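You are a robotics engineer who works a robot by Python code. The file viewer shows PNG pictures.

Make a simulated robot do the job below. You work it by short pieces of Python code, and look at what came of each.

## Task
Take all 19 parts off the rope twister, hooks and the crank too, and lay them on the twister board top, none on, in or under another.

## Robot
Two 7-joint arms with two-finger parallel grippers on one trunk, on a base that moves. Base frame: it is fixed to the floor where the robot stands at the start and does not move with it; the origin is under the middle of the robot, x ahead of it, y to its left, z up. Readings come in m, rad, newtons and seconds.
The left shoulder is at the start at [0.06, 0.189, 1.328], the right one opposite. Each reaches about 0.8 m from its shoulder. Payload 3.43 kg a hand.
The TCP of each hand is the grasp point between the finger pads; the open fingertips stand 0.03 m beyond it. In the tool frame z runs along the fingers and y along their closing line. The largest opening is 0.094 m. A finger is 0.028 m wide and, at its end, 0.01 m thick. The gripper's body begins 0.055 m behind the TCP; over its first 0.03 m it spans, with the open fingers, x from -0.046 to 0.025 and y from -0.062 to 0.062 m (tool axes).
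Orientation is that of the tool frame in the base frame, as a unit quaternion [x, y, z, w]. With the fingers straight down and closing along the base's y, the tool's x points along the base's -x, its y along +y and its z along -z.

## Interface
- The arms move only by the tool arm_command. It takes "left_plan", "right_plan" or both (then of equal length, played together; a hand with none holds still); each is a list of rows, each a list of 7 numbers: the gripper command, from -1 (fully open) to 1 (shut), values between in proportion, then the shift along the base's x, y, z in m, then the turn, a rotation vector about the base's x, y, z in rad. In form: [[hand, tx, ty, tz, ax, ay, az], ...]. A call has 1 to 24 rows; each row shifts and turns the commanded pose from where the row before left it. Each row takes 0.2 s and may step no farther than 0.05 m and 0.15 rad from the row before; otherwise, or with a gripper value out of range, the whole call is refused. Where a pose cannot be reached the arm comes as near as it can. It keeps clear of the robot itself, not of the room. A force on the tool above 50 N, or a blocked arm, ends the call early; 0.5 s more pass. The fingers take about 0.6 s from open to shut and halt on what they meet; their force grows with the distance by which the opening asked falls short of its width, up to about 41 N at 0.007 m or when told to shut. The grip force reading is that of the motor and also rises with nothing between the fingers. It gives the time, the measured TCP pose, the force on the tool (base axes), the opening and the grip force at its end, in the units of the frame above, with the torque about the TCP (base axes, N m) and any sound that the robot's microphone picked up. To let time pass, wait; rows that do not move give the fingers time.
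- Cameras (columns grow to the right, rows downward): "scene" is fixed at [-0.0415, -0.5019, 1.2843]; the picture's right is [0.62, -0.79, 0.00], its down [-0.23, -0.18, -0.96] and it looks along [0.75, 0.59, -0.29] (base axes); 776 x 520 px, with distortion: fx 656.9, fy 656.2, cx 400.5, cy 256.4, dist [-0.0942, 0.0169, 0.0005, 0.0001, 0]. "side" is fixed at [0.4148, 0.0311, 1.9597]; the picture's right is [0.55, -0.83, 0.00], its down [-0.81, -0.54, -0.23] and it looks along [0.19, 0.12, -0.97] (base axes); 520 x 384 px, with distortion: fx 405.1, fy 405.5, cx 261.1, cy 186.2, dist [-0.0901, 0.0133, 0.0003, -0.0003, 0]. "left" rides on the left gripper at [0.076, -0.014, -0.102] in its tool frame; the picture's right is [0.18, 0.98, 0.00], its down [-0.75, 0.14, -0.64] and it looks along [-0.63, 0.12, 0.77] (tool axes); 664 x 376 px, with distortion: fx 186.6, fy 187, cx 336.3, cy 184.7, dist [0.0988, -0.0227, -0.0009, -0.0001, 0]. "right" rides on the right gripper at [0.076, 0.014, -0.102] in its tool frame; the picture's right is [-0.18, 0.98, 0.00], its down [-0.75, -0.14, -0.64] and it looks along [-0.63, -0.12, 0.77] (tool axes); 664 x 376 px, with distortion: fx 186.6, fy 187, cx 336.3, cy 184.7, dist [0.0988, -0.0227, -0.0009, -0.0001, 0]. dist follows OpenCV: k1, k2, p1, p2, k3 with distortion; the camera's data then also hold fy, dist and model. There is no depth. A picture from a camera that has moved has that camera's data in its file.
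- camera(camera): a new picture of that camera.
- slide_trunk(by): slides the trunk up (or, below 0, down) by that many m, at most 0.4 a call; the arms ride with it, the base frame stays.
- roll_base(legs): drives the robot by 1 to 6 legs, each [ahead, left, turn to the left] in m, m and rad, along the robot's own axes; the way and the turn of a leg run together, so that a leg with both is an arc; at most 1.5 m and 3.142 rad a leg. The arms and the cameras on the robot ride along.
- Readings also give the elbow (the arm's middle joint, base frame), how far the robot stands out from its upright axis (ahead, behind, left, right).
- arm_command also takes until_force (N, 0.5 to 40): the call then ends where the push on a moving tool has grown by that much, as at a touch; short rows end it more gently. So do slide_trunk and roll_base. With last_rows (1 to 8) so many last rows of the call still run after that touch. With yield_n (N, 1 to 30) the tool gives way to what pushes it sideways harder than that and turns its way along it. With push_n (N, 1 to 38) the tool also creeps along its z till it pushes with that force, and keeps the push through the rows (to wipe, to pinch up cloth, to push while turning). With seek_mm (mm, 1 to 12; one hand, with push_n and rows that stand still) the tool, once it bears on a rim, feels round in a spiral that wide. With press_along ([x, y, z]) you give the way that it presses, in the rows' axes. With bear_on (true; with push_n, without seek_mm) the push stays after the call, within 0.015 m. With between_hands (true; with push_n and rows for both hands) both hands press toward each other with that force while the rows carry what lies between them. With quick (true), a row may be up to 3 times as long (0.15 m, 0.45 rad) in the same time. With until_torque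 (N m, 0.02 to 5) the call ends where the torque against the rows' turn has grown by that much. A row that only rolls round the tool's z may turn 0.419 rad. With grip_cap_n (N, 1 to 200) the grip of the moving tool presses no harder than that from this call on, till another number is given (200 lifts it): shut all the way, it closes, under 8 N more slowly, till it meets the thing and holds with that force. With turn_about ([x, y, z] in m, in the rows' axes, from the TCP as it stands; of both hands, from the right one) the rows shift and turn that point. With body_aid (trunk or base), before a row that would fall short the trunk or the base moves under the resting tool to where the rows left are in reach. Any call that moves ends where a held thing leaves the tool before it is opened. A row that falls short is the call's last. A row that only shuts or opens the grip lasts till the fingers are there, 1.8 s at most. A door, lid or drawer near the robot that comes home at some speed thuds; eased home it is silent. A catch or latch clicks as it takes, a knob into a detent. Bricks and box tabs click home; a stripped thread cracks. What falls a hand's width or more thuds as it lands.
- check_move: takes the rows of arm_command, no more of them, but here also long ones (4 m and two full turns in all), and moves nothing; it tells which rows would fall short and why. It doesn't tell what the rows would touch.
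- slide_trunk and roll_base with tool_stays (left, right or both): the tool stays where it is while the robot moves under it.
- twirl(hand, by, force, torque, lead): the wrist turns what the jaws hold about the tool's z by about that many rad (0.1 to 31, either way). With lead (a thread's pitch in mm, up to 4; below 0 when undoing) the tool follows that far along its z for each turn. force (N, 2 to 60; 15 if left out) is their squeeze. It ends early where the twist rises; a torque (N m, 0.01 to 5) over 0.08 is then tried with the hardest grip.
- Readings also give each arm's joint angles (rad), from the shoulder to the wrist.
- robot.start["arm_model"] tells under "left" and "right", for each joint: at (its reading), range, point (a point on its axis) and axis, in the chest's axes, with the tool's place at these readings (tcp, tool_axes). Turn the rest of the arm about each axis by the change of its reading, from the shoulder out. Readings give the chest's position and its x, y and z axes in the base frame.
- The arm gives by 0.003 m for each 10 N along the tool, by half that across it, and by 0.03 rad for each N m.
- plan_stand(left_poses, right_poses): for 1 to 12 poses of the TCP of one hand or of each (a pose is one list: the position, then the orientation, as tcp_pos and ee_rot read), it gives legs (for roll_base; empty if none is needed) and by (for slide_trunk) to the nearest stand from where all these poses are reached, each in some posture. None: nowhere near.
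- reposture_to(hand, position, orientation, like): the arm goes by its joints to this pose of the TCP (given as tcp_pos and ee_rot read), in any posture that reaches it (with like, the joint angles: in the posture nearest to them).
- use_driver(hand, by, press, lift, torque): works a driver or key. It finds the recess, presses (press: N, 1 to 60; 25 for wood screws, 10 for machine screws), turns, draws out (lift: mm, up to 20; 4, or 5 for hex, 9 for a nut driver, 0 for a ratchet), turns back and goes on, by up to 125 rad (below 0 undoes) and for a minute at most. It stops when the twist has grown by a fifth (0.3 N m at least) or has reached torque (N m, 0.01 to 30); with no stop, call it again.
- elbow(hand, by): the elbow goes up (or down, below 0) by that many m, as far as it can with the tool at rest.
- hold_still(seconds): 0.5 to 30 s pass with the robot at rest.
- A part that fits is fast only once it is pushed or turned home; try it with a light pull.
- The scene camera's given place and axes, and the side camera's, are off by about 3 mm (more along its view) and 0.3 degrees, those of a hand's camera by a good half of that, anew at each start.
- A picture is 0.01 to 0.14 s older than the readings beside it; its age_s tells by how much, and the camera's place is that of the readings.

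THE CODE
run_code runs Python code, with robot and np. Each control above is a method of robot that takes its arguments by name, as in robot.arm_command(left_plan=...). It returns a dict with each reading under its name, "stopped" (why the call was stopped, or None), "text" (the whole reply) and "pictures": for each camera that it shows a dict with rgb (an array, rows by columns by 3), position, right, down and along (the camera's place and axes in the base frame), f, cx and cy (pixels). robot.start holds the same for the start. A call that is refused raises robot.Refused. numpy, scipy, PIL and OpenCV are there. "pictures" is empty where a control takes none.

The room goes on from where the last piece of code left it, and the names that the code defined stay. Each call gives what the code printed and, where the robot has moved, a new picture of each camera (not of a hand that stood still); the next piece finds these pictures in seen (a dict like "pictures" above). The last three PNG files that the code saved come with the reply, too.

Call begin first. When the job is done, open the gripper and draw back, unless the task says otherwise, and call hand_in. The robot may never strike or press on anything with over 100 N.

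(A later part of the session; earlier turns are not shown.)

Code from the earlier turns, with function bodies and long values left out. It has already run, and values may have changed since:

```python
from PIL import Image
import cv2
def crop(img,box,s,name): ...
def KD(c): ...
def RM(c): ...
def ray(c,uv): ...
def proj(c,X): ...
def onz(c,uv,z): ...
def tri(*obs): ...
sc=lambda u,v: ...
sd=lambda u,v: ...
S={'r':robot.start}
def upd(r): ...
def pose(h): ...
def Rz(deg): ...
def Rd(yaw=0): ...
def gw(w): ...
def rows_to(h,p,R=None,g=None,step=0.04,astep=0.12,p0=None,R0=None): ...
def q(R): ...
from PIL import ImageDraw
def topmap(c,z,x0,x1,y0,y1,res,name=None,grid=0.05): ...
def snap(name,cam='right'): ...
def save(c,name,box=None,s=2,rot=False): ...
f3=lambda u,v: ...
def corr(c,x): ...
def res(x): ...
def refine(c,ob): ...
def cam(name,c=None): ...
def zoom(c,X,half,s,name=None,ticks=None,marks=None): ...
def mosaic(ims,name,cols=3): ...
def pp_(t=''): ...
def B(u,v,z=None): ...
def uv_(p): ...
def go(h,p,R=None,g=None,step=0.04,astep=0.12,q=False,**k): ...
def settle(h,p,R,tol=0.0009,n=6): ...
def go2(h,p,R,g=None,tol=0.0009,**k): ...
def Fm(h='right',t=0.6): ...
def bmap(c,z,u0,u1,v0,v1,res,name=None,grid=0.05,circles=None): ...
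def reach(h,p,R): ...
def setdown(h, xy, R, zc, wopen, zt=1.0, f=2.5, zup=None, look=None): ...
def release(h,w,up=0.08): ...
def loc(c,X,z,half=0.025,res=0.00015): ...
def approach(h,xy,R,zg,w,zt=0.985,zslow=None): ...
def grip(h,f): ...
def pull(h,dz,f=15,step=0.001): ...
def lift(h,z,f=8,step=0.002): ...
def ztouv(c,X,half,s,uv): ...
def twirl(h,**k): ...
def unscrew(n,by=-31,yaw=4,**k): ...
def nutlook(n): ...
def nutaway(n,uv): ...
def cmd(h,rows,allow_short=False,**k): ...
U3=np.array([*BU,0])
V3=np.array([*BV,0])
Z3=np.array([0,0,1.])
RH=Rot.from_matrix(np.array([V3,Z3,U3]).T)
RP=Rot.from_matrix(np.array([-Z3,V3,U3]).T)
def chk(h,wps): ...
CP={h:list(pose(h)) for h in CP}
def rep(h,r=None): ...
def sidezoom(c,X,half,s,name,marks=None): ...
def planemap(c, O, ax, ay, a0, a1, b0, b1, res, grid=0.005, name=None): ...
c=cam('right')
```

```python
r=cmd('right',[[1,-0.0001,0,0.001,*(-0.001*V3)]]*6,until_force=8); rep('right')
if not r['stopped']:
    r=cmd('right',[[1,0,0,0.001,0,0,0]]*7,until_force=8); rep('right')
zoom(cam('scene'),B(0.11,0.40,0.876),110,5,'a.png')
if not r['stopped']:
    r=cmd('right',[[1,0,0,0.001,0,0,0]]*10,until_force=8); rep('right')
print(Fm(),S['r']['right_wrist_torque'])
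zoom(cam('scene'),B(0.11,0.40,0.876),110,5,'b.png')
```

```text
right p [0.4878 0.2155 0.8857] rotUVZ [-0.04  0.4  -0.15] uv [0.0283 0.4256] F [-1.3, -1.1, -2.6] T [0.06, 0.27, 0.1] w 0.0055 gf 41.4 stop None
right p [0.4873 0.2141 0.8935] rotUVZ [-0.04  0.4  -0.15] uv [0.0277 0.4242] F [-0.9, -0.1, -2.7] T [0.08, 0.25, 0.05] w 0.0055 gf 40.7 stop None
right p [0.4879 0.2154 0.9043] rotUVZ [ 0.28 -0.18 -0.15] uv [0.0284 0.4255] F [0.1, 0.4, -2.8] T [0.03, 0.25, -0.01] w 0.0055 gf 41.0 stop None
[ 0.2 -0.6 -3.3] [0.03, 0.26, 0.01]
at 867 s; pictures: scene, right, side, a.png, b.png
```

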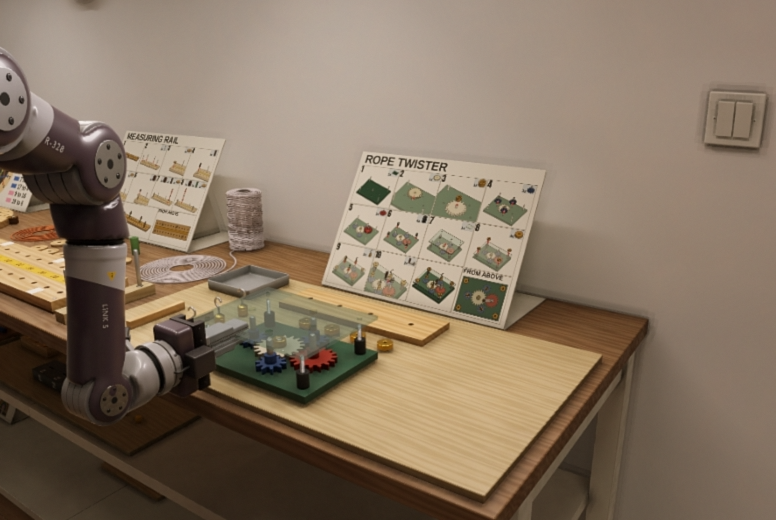

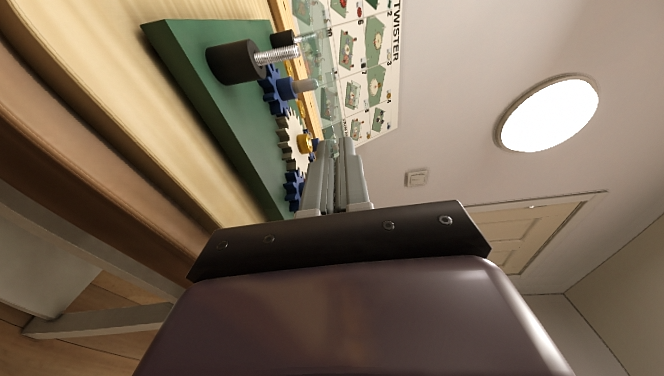

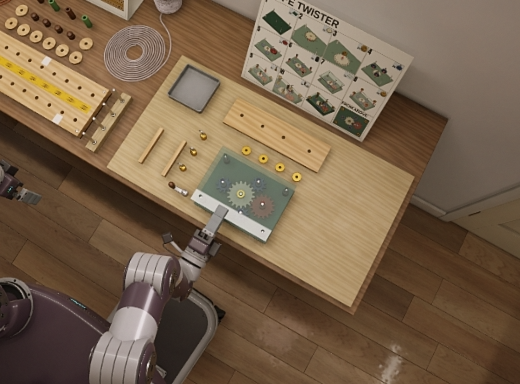

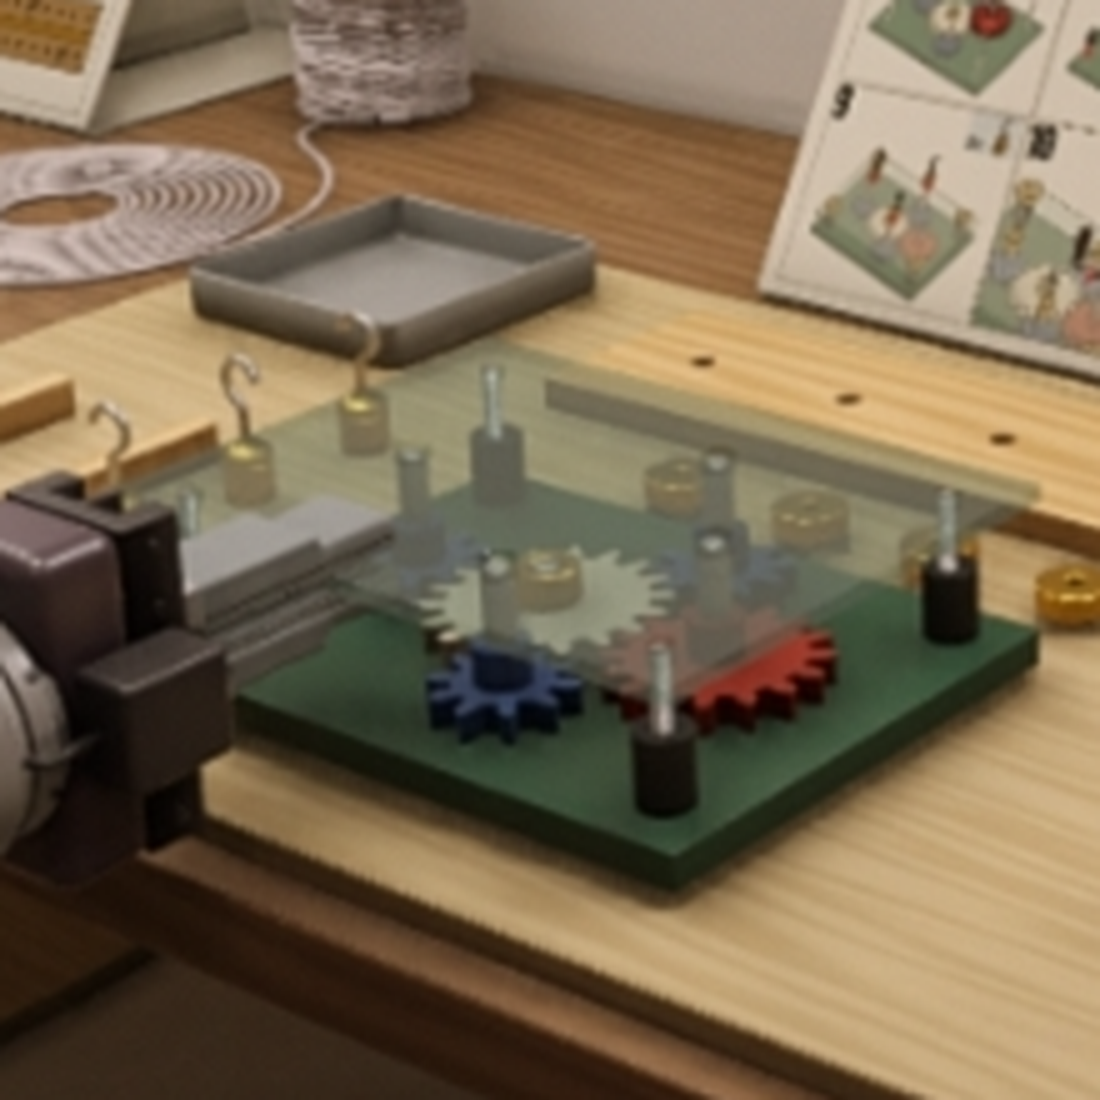

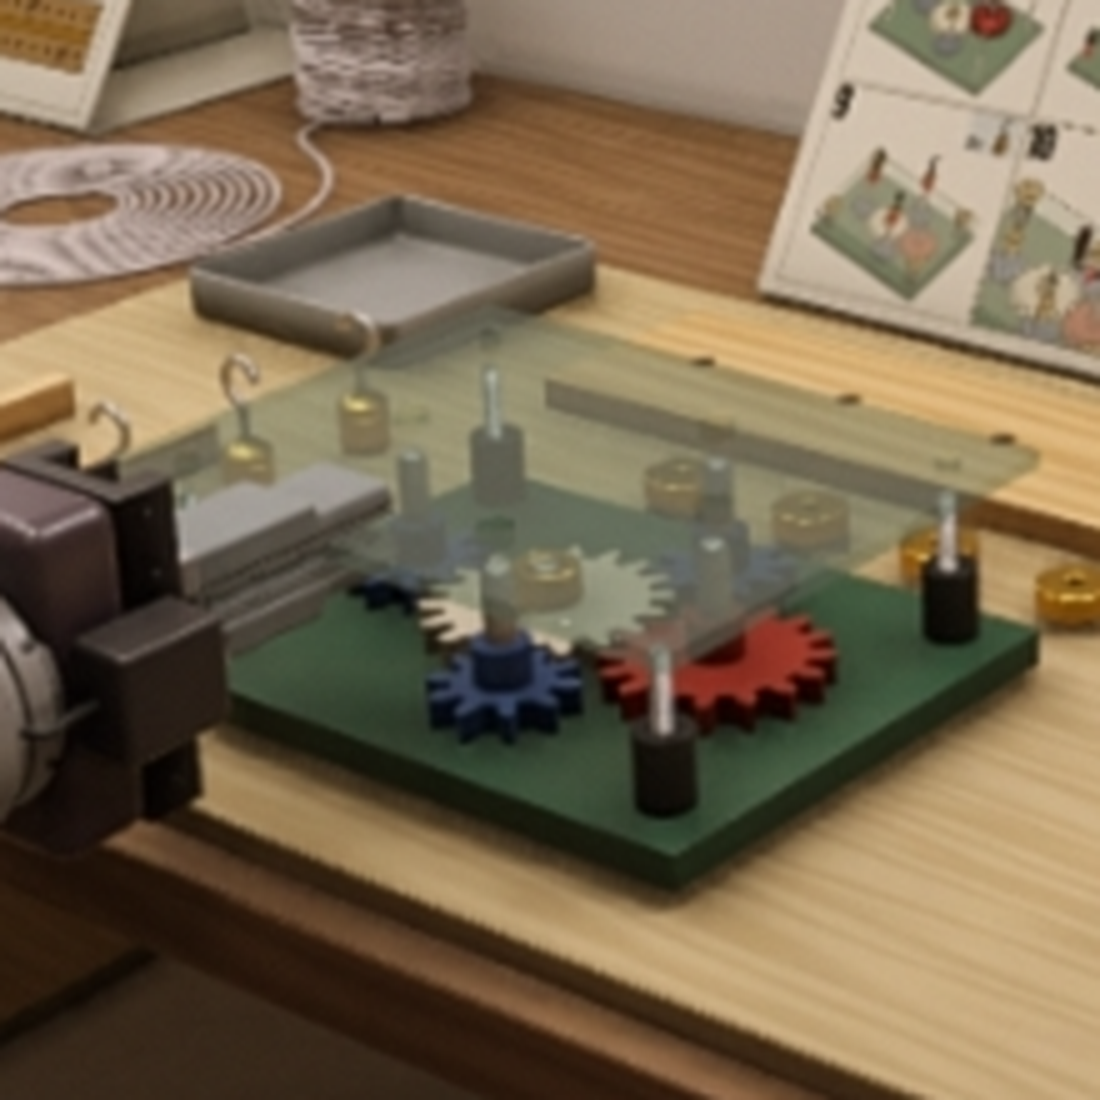

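```python
go('right',B(0.028,0.425,0.945),RH,step=0.005)
print(chk('right',[(B(0.0,0.17,0.945),RH),(B(-0.034,0.17,0.945),RH),(B(-0.034,0.17,0.834),RH),(B(-0.09,0.17,0.834),RH)]))
go('right',B(0.0,0.17,0.945),RH,step=0.012)
go('right',B(-0.034,0.17,0.945),RH,step=0.008)
zoom(cam('scene'),B(0.05,0.17,0.9),150,3,'a.png')
go2('right',B(-0.034,0.17,0.875),RH,step=0.008)
go2('right',B(-0.034,0.17,0.846),RH,step=0.003,until_force=2.5)
c=cam('right'); sidezoom(c,B(-0.01,0.19,0.84),110,5,'b.png')
zoom(cam('scene'),B(0.03,0.16,0.84),140,4,'c.png')
```

```text
right p [0.4879 0.2141 0.9451] rotUVZ [ 0.28 -0.18 -0.15] uv [0.0283 0.4242] F [-0.4, 0.0, -3.1] T [0.06, 0.26, 0.02] w 0.0055 gf 41.3 stop None
every row is in reach
right p [ 0.4788 -0.0424  0.9449] rotUVZ [ 0.22 -0.12 -0.09] uv [0.0009 0.169 ] F [0.8, -0.4, -3.4] T [0.04, 0.26, 0.02] w 0.0055 gf 40.8 stop None
right p [ 0.4443 -0.0441  0.9453] rotUVZ [-0.01 -0.34  0.03] uv [-0.0337  0.1697] F [-0.5, -0.2, -3.6] T [0.09, 0.23, 0.01] w 0.0055 gf 40.9 stop None
right p [ 0.4424 -0.0436  0.876 ] rotUVZ [-0.17  0.18 -0.03] uv [-0.0355  0.1704] F [0.2, -0.6, -2.7] T [0.07, 0.25, 0.0] w 0.0055 gf 41.4 stop None
right p [ 0.4443 -0.0448  0.8461] rotUVZ [ 0.17 -0.18 -0.03] uv [-0.0337  0.169 ] F [0.3, -0.3, -2.2] T [0.04, 0.29, 0.03] w 0.0055 gf 40.6 stop None
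at 888 s; pictures: scene, right, side, a.png, b.png, c.png
```

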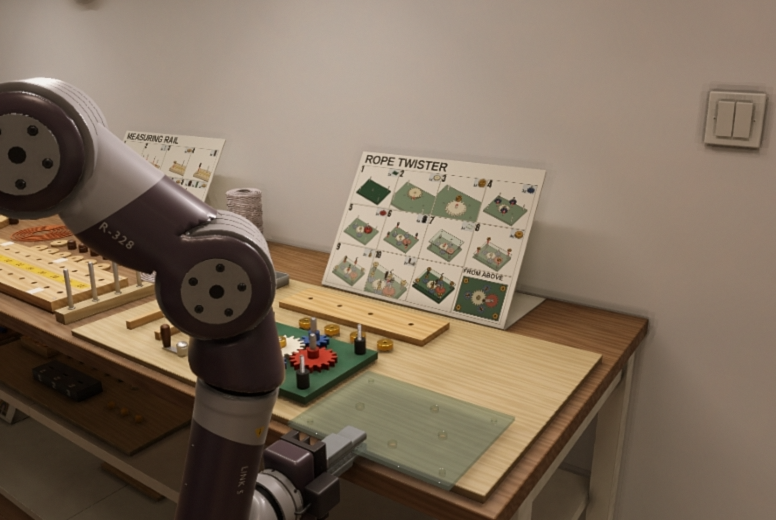

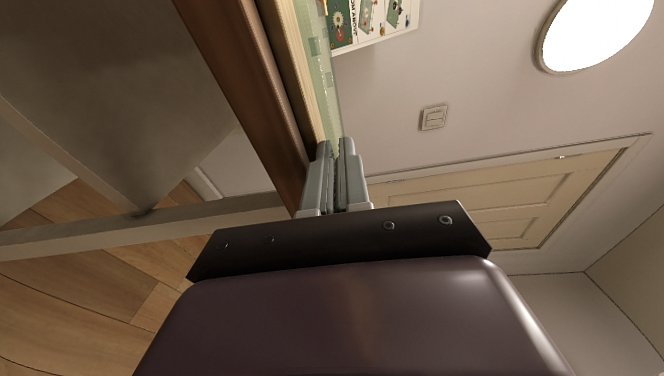

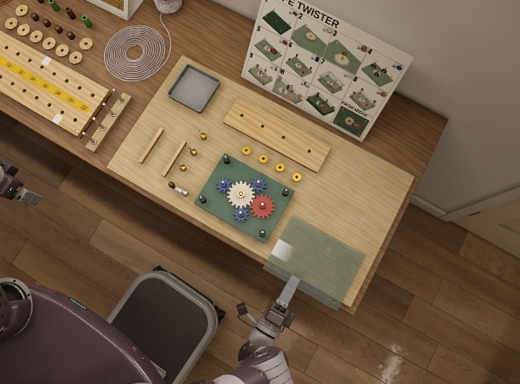

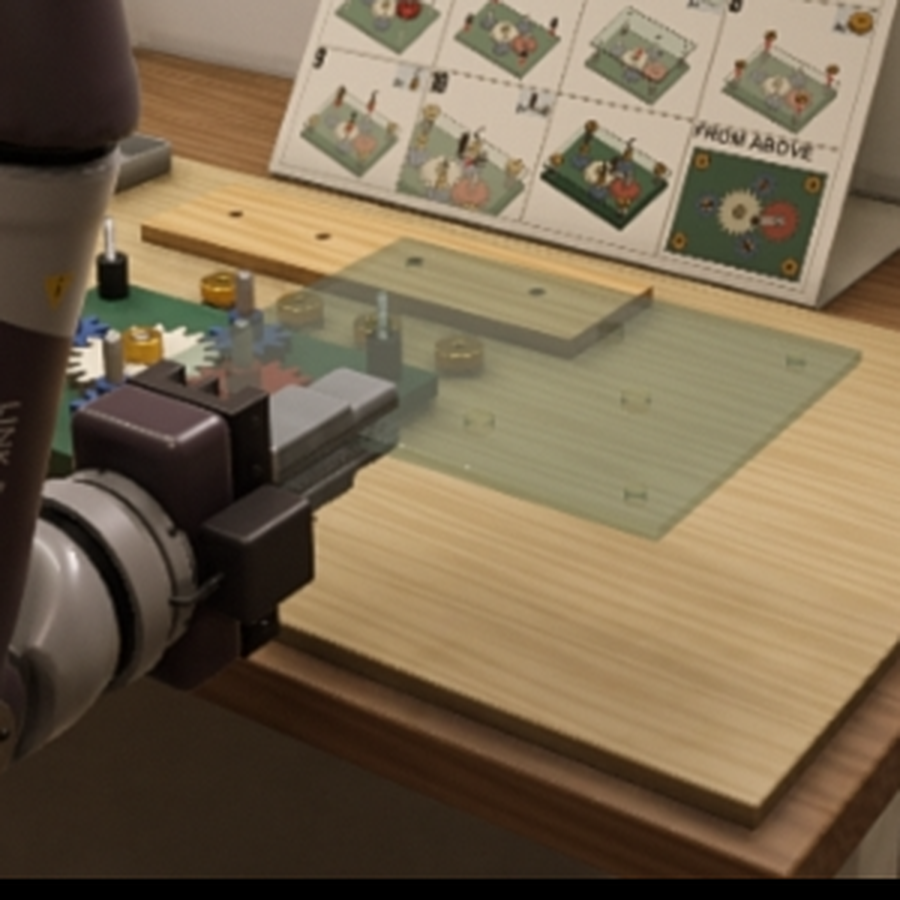

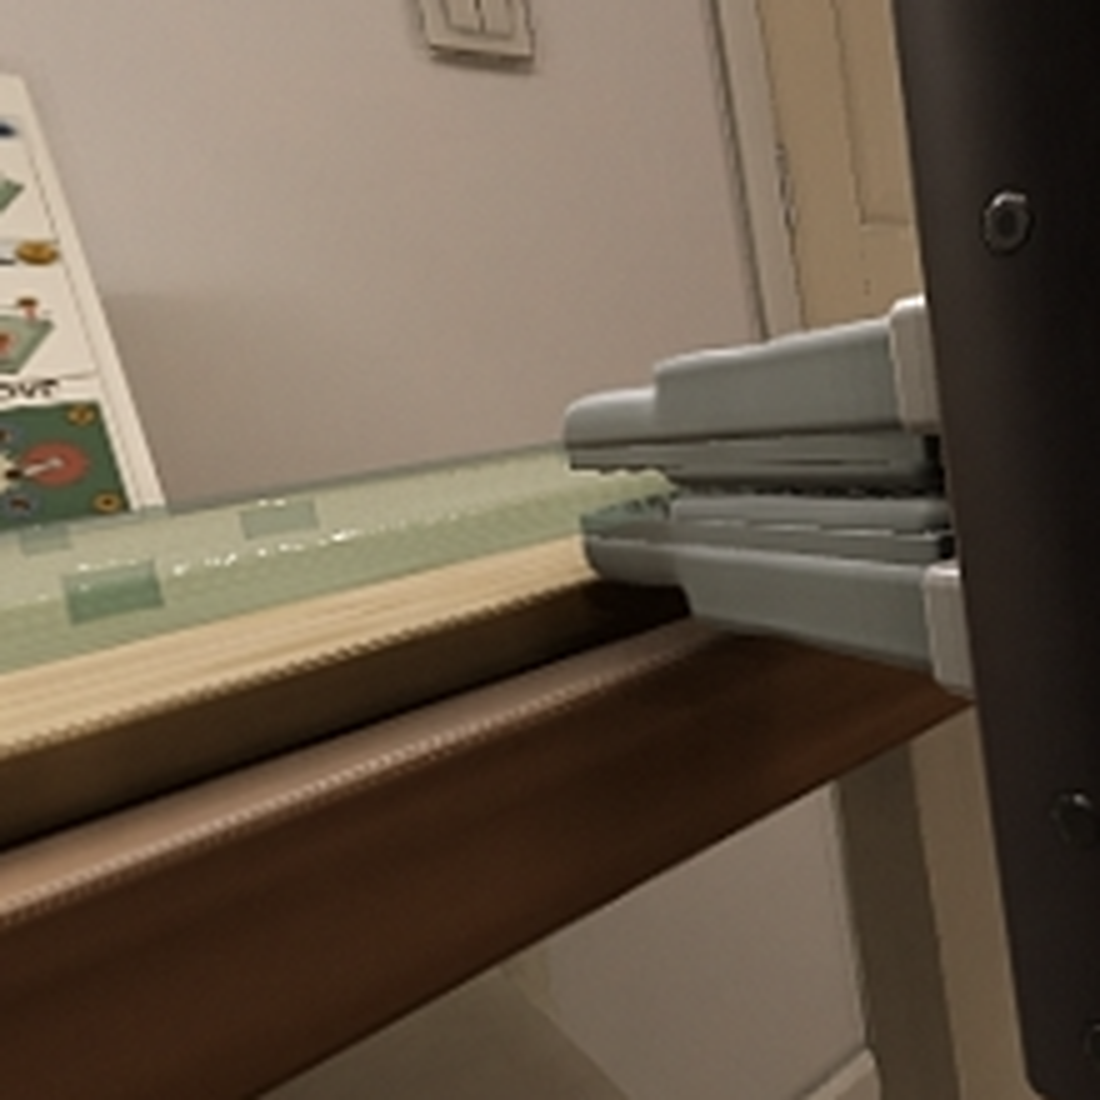

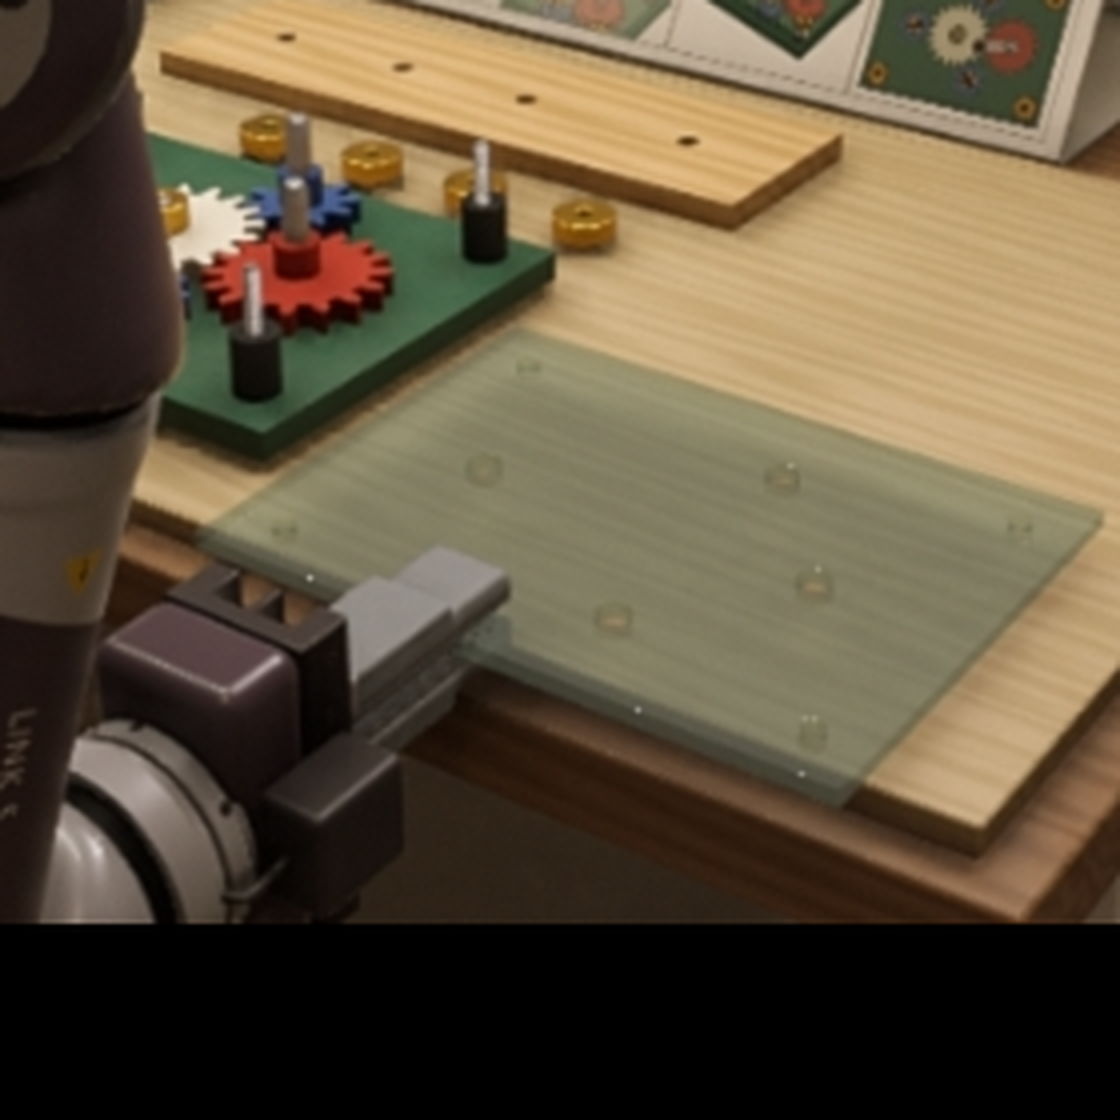

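```python
go2('right',B(-0.037,0.17,0.843),RH,step=0.001)
r=cmd('right',[[1,0,0,-0.0005,0,0,0]]*20,until_force=3); rep('right'); print(Fm(),S['r']['right_wrist_torque'])
c=cam('right'); sidezoom(c,B(-0.01,0.19,0.84),110,5,'b.png')
```

```text
right p [ 0.4404 -0.0447  0.8422] rotUVZ [ 0.17 -0.18 -0.03] uv [-0.0376  0.1694] F [-0.2, 0.2, -2.6] T [0.08, 0.23, -0.04] w 0.0055 gf 41.1 stop None
right p [ 0.4409 -0.0452  0.8352] rotUVZ [-0.07 -0.4  -0.03] uv [-0.0371  0.1689] F [1.4, -0.3, 0.5] T [-0.12, 0.14, 0.05] w 0.0055 gf 41.1 stop stopped in row 19 (right hand): the force on the tool changed by as much as was asked; the commanded pose now lies on the row's line, as far along as the tool got
[-1.7 -1.7  1.3] [-0.1, 0.16, -0.06]
at 894 s; pictures: scene, right, side, b.png
```

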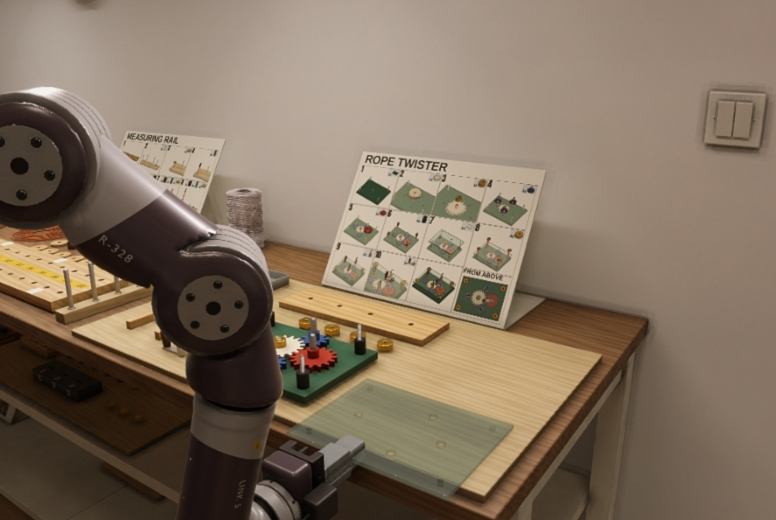

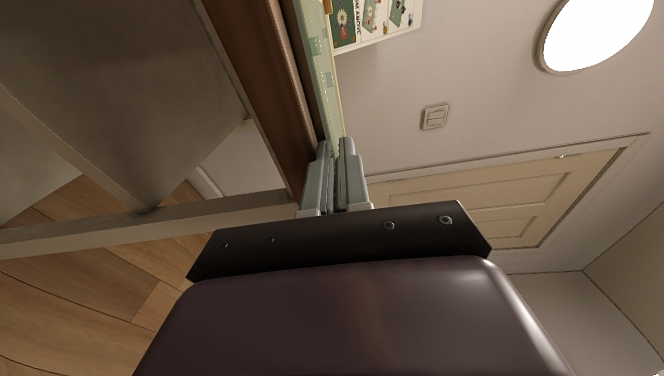

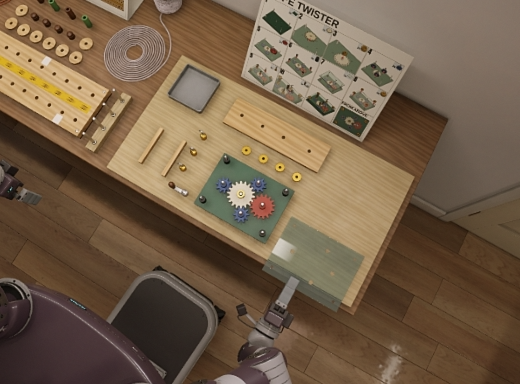

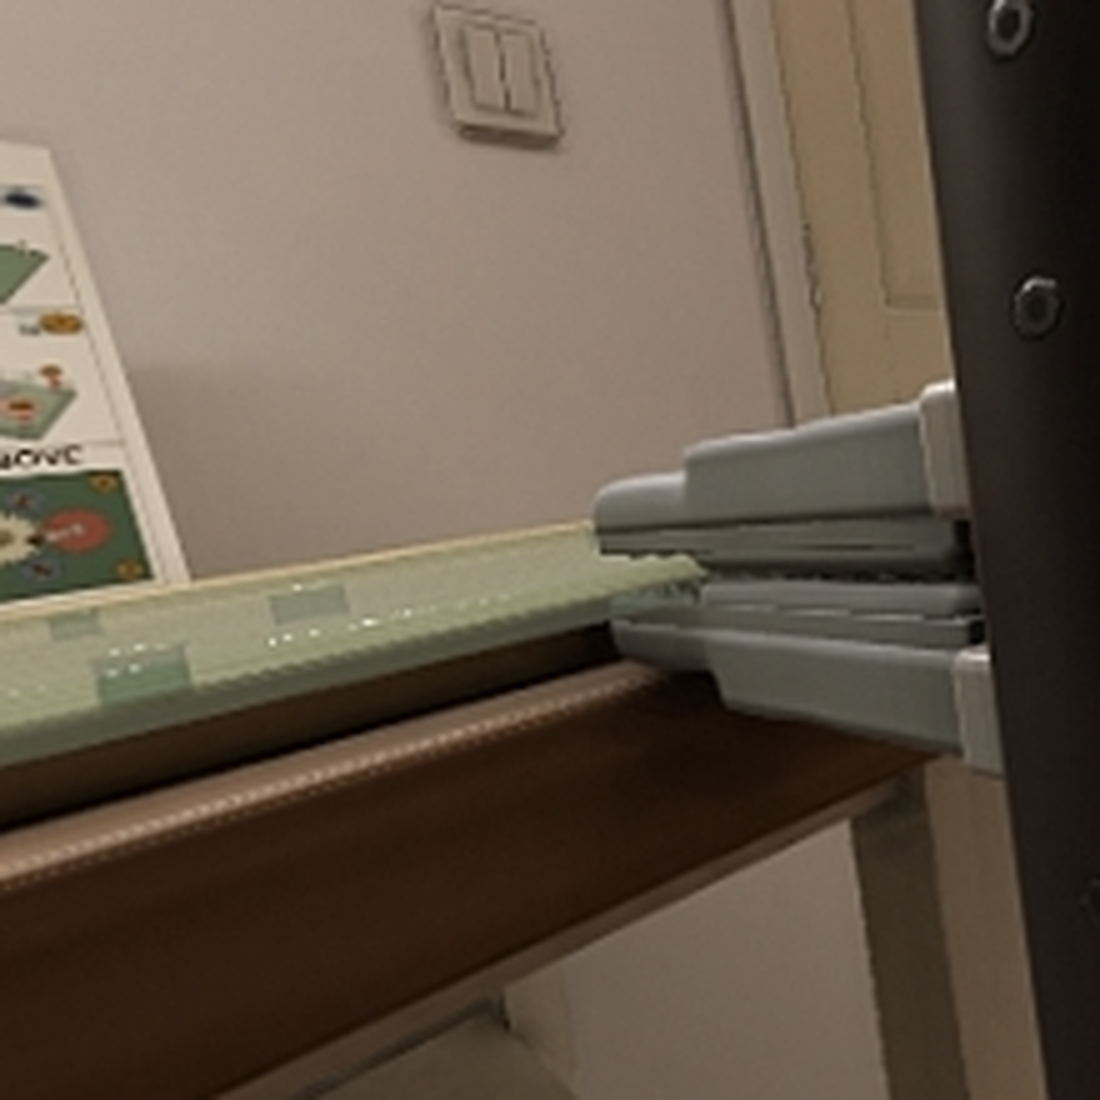

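```python
cmd('right',[[gw(0.0105),0,0,0,0,0,0]]*4); rep('right'); print(Fm())
c=cam('right'); sidezoom(c,B(-0.01,0.19,0.84),70,8,'a.png')
r=cmd('right',[[gw(0.0105),*(-0.002*U3),0,0,0]]*6,until_force=4); rep('right')
bmap(cam('side'),0.8375,-0.08,0.3,-0.03,0.4,0.0005,'b.png')
```

```text
right p [ 0.4403 -0.0435  0.8355] rotUVZ [-0.07 -0.28 -0.15] uv [-0.0376  0.1706] F [-2.0, 0.1, 2.0] T [0.04, -0.01, 0.01] w 0.01 gf 0.0 stop None
[-1.5  1.6  2.2]
right p [ 0.4382 -0.0448  0.8358] rotUVZ [-0.07 -0.4  -0.03] uv [-0.0398  0.1695] F [-0.4, -1.4, 0.9] T [-0.01, -0.02, -0.01] w 0.0103 gf 0.1 stop stopped in row 4 (right hand): the force on the tool changed by as much as was asked; the commanded pose now lies on the row's line, as far along as the tool got
at 897 s; pictures: scene, right, side, a.png, b.png
```

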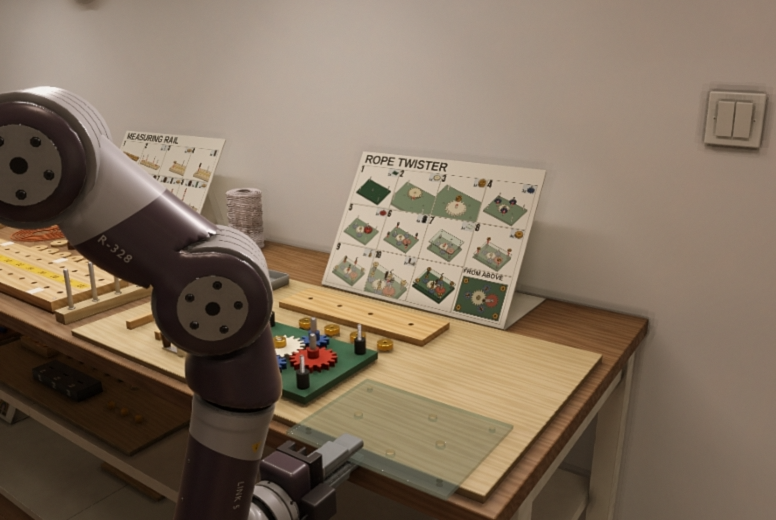

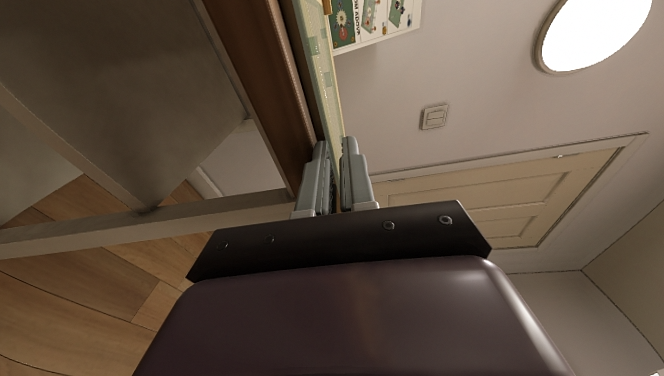

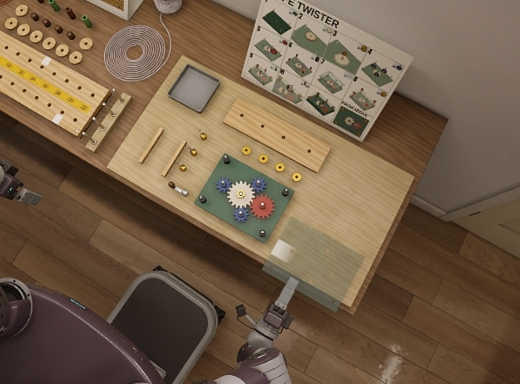

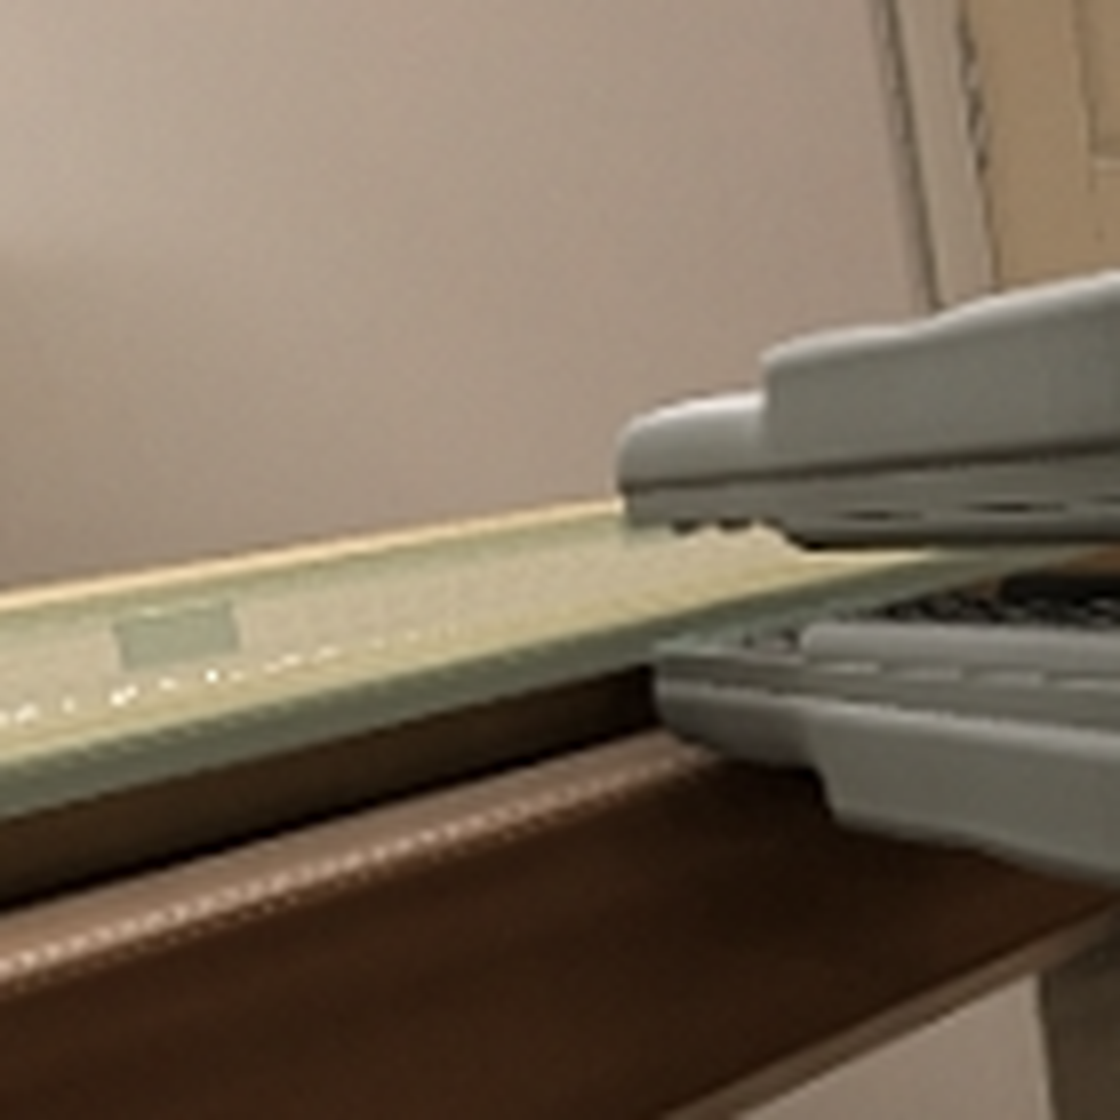

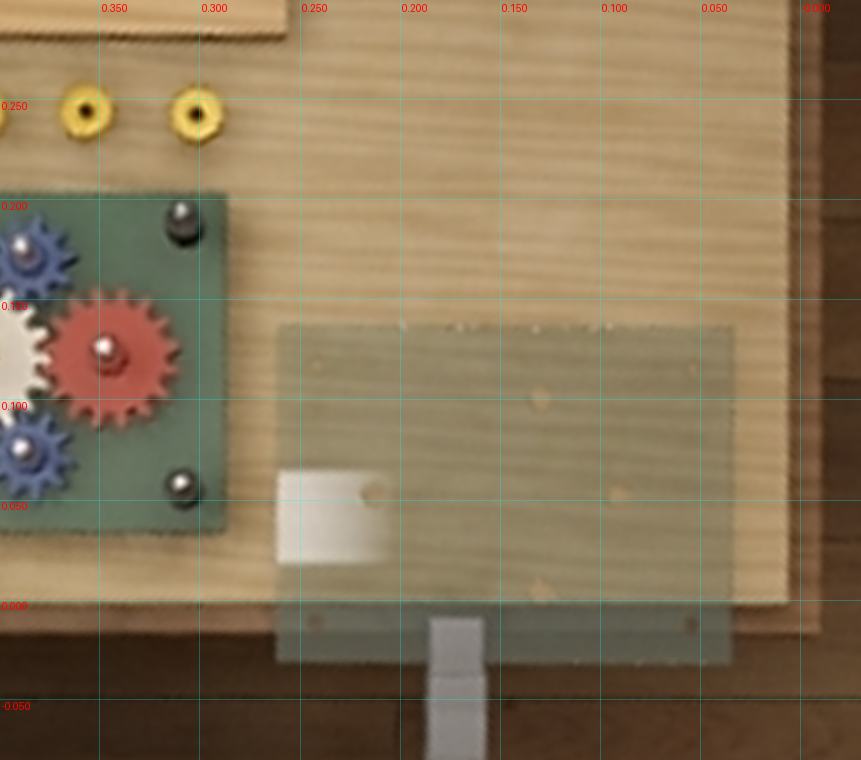

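```python
r=cmd('right',[[gw(0.0105),*(-0.0015*U3+0.0001*Z3),0,0,0]]*6,until_force=7); rep('right')
r=cmd('right',[[gw(0.0105),*(-0.002*U3-0.00005*Z3),0,0,0]]*12,until_force=7); rep('right')
go('right',B(-0.09,0.17,0.836),RH,step=0.005)
bmap(cam('side'),0.8375,-0.12,0.3,-0.03,0.4,0.0005,'b.png')
```

```text
right p [ 0.429  -0.045   0.8358] rotUVZ [-0.06  0.06 -0.03] uv [-0.049   0.1699] F [0.0, 0.1, -0.2] T [0.02, -0.02, 0.0] w 0.0103 gf 0.0 stop None
right p [ 0.4034 -0.0449  0.8353] rotUVZ [ 0.06  0.06 -0.15] uv [-0.0745  0.1719] F [-0.1, -1.0, 0.5] T [0.02, -0.04, 0.01] w 0.0103 gf 0.1 stop None
right p [ 0.3879 -0.0477  0.8351] rotUVZ [-0.06 -0.06 -0.15] uv [-0.0902  0.1702] F [-0.3, -0.2, 0.2] T [-0.01, 0.0, -0.01] w 0.0103 gf 0.0 stop None
at 903 s; pictures: scene, right, side, b.png
```

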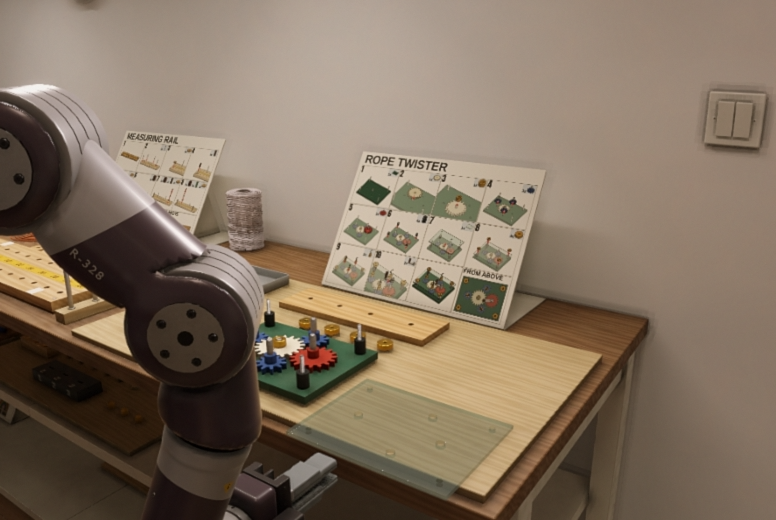

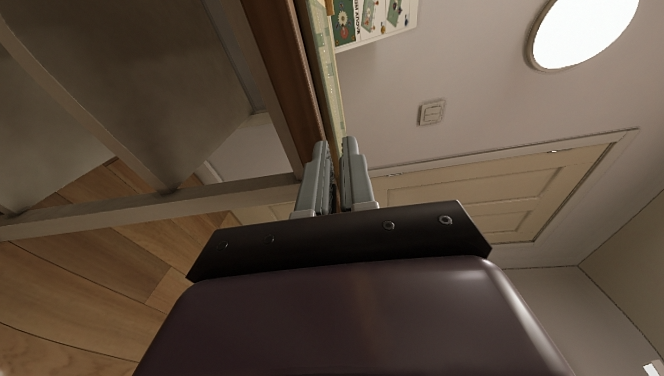

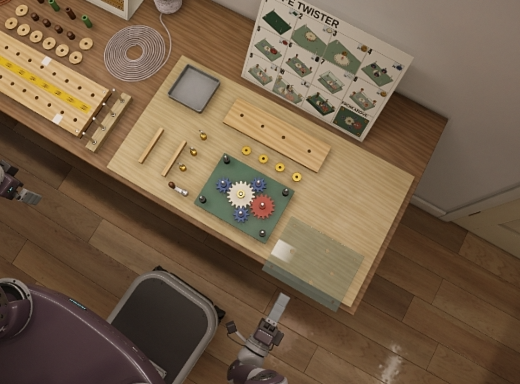

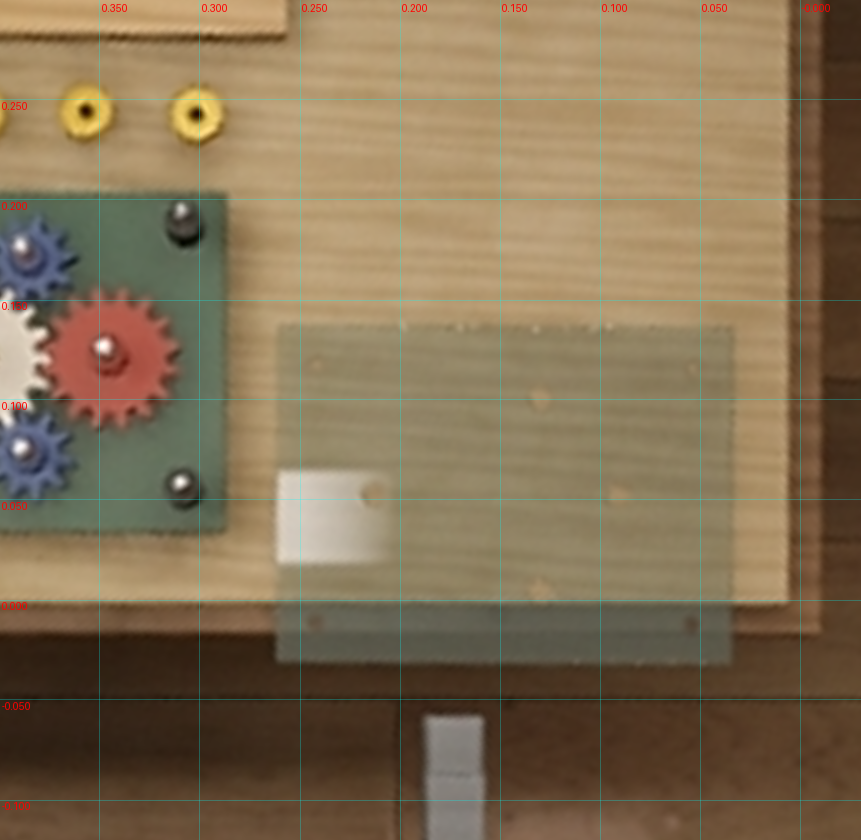

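```python
go('right',B(-0.09,0.17,0.95),RH,step=0.02)
r=upd(robot.slide_trunk(by=0.13)); CP={h:list(pose(h)) for h in CP}; rep('right')
w=[((0.48,0.09,1.15),RH),((0.48,0.11,1.17),RP),((0.37,0.11,1.06),Rd(4))]
print(chk('right',w))
for p,R in w:
    go('right',p,R); print(S['r']['right_joint angles'])
r=upd(robot.roll_base(legs=[[0.14,-0.10,0]])); CP={h:list(pose(h)) for h in CP}; print(r['stopped'],r['robot x, y, heading'],r['chest position'],r['right_joint angles']); rep('right'); rep('left')
print(chk('right',[(B(-0.065,0.147,0.95),Rd(4.1)),(B(-0.065,0.147,0.8635),Rd(4.1)),(B(0,0.147,0.8635),Rd(4.1))]))
```

```text
right p [ 0.3891 -0.0464  0.9503] rotUVZ [ 0.06  0.06 -0.15] uv [-0.0889  0.1714] F [-0.3, 0.2, 0.2] T [-0.01, 0.01, 0.0] w 0.0103 gf 0.1 stop None
right p [ 0.3885 -0.0464  1.0792] rotUVZ [-0.06  0.06 -0.03] uv [-0.0895  0.1714] F [-0.5, -0.2, 0.3] T [-0.01, 0.0, -0.03] w 0.0103 gf 0.0 stop None
every row is in reach
right p [0.4816 0.0877 1.1499] rotUVZ [-0.06  0.06 -0.03] uv [0.013  0.2985] F [0.1, -0.4, 0.2] T [-0.04, 0.01, -0.01] w 0.0103 gf 0.1 stop None
[0.051, 0.607, 0.833, 1.916, -0.126, -1.785, 1.545]
right p [0.4793 0.1111 1.1696] rotUVZ [-90.07   0.04   0.35] uv [0.0124 0.322 ] F [0.1, 0.4, 0.3] T [-0.04, -0.02, 0.01] w 0.0103 gf 0.0 stop None
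[-0.044, 0.536, 0.843, 1.951, -0.033, -1.752, -0.005]
right p [0.3717 0.1122 1.0602] ypr [ 4.1  0.1 -0. ] F [-0.4, 0.8, 0.9] T [0.0, 0.01, 0.01] w 0.0103 gf 0.0 stop None
[-0.079, 0.539, 0.342, 2.025, -0.002, 0.237, 0.009]
None [0.1291, 0.1727, 0.003] [0.1282, 0.1719, 1.3103] [-0.079, 0.538, 0.342, 2.026, 0.0, 0.234, 0.007]
right p [0.5112 0.0085 1.0607] ypr [4.1 0.  0.1] F [-0.7, 0.3, -0.1] T [0.0, -0.01, -0.01] w 0.0103 gf 0.0 stop None
left p [0.398  0.5767 1.1069] ypr [-0.1  0.  -0.1] F [-0.6, 1.0, 0.7] T [0.0, 0.04, 0.0] w 0.0939 gf 0.2 stop None
every row is in reach
at 917 s; pictures: scene, right, left, side
```

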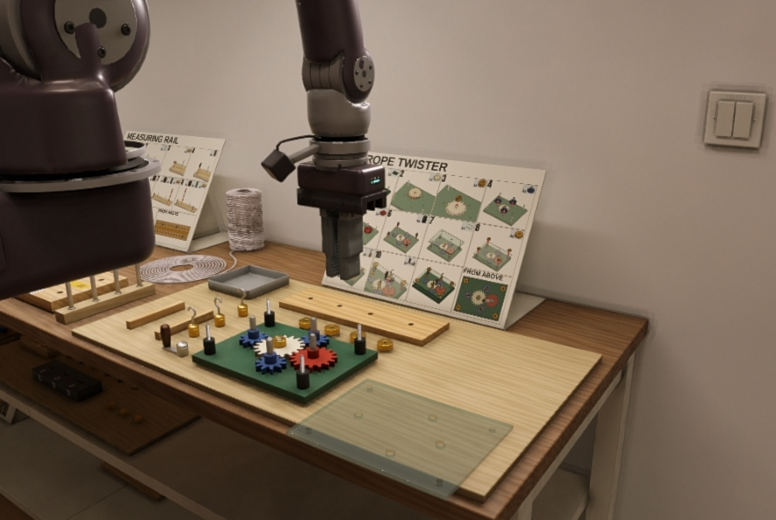

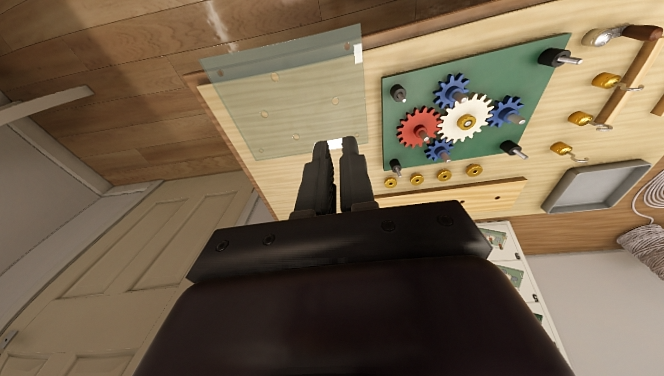

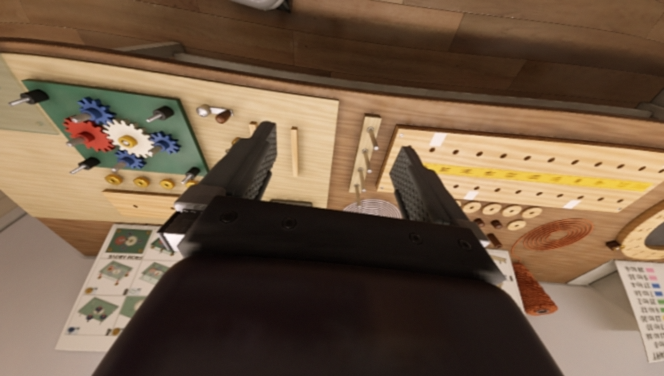

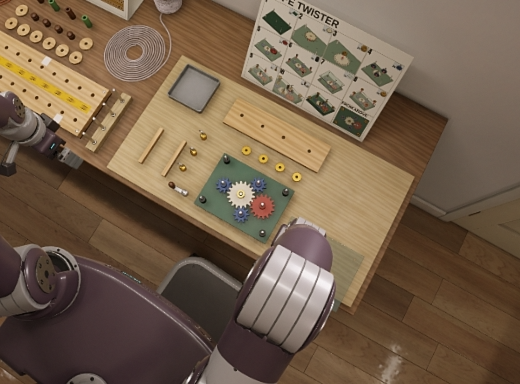

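```python
RB=Rd(4.1)
go('right',B(-0.065,0.147,0.96),RB,g=gw(0.08),step=0.02)
go2('right',B(-0.062,0.147,0.863),RB,step=0.006,until_force=4,tol=0.0007)
r=go('right',B(-0.02,0.147,0.863),RB,step=0.0025,until_force=8)
zoom(cam('scene'),B(0.0,0.147,0.84),110,5,'a.png')
if not r['stopped']:
    r=go('right',B(0.0,0.147,0.8634),RB,step=0.002,until_force=8)
go('right',B(-0.012,0.147,0.866),RB,step=0.004)
go('right',B(-0.012,0.147,0.98),RB,step=0.02)
bmap(cam('right'),0.8375,-0.05,0.22,-0.02,0.33,0.0004,'b.png',grid=0.025)
```

```text
right p [ 0.4145 -0.0716  0.958 ] ypr [ 4.1  0.1 -0. ] F [-0.1, 0.3, 0.6] T [-0.04, -0.03, -0.01] w 0.0801 gf 0.2 stop None
right p [ 0.4177 -0.0687  0.8631] ypr [ 4.1  0.1 -0. ] F [0.2, -0.1, 0.0] T [-0.01, 0.02, -0.01] w 0.0801 gf 0.1 stop None
right p [ 0.4575 -0.0653  0.864 ] ypr [ 4.1  0.2 -0. ] F [-1.3, -0.5, 0.2] T [-0.03, 0.02, 0.02] w 0.0801 gf 0.0 stop None
right p [ 0.4803 -0.063   0.8644] ypr [ 4.1  0.2 -0. ] F [-1.1, -0.2, -0.2] T [-0.01, 0.01, 0.02] w 0.0801 gf 0.6 stop None
right p [ 0.4696 -0.0653  0.8663] ypr [ 4.1  0.1 -0. ] F [0.7, -0.4, -0.7] T [0.02, -0.01, 0.0] w 0.0801 gf 0.2 stop None
right p [ 0.4675 -0.0653  0.9786] ypr [ 4.1 -0.2 -0.2] F [0.2, 0.1, -0.4] T [-0.03, 0.04, -0.02] w 0.0801 gf 0.1 stop None
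at 934 s; pictures: scene, right, side, a.png, b.png
```

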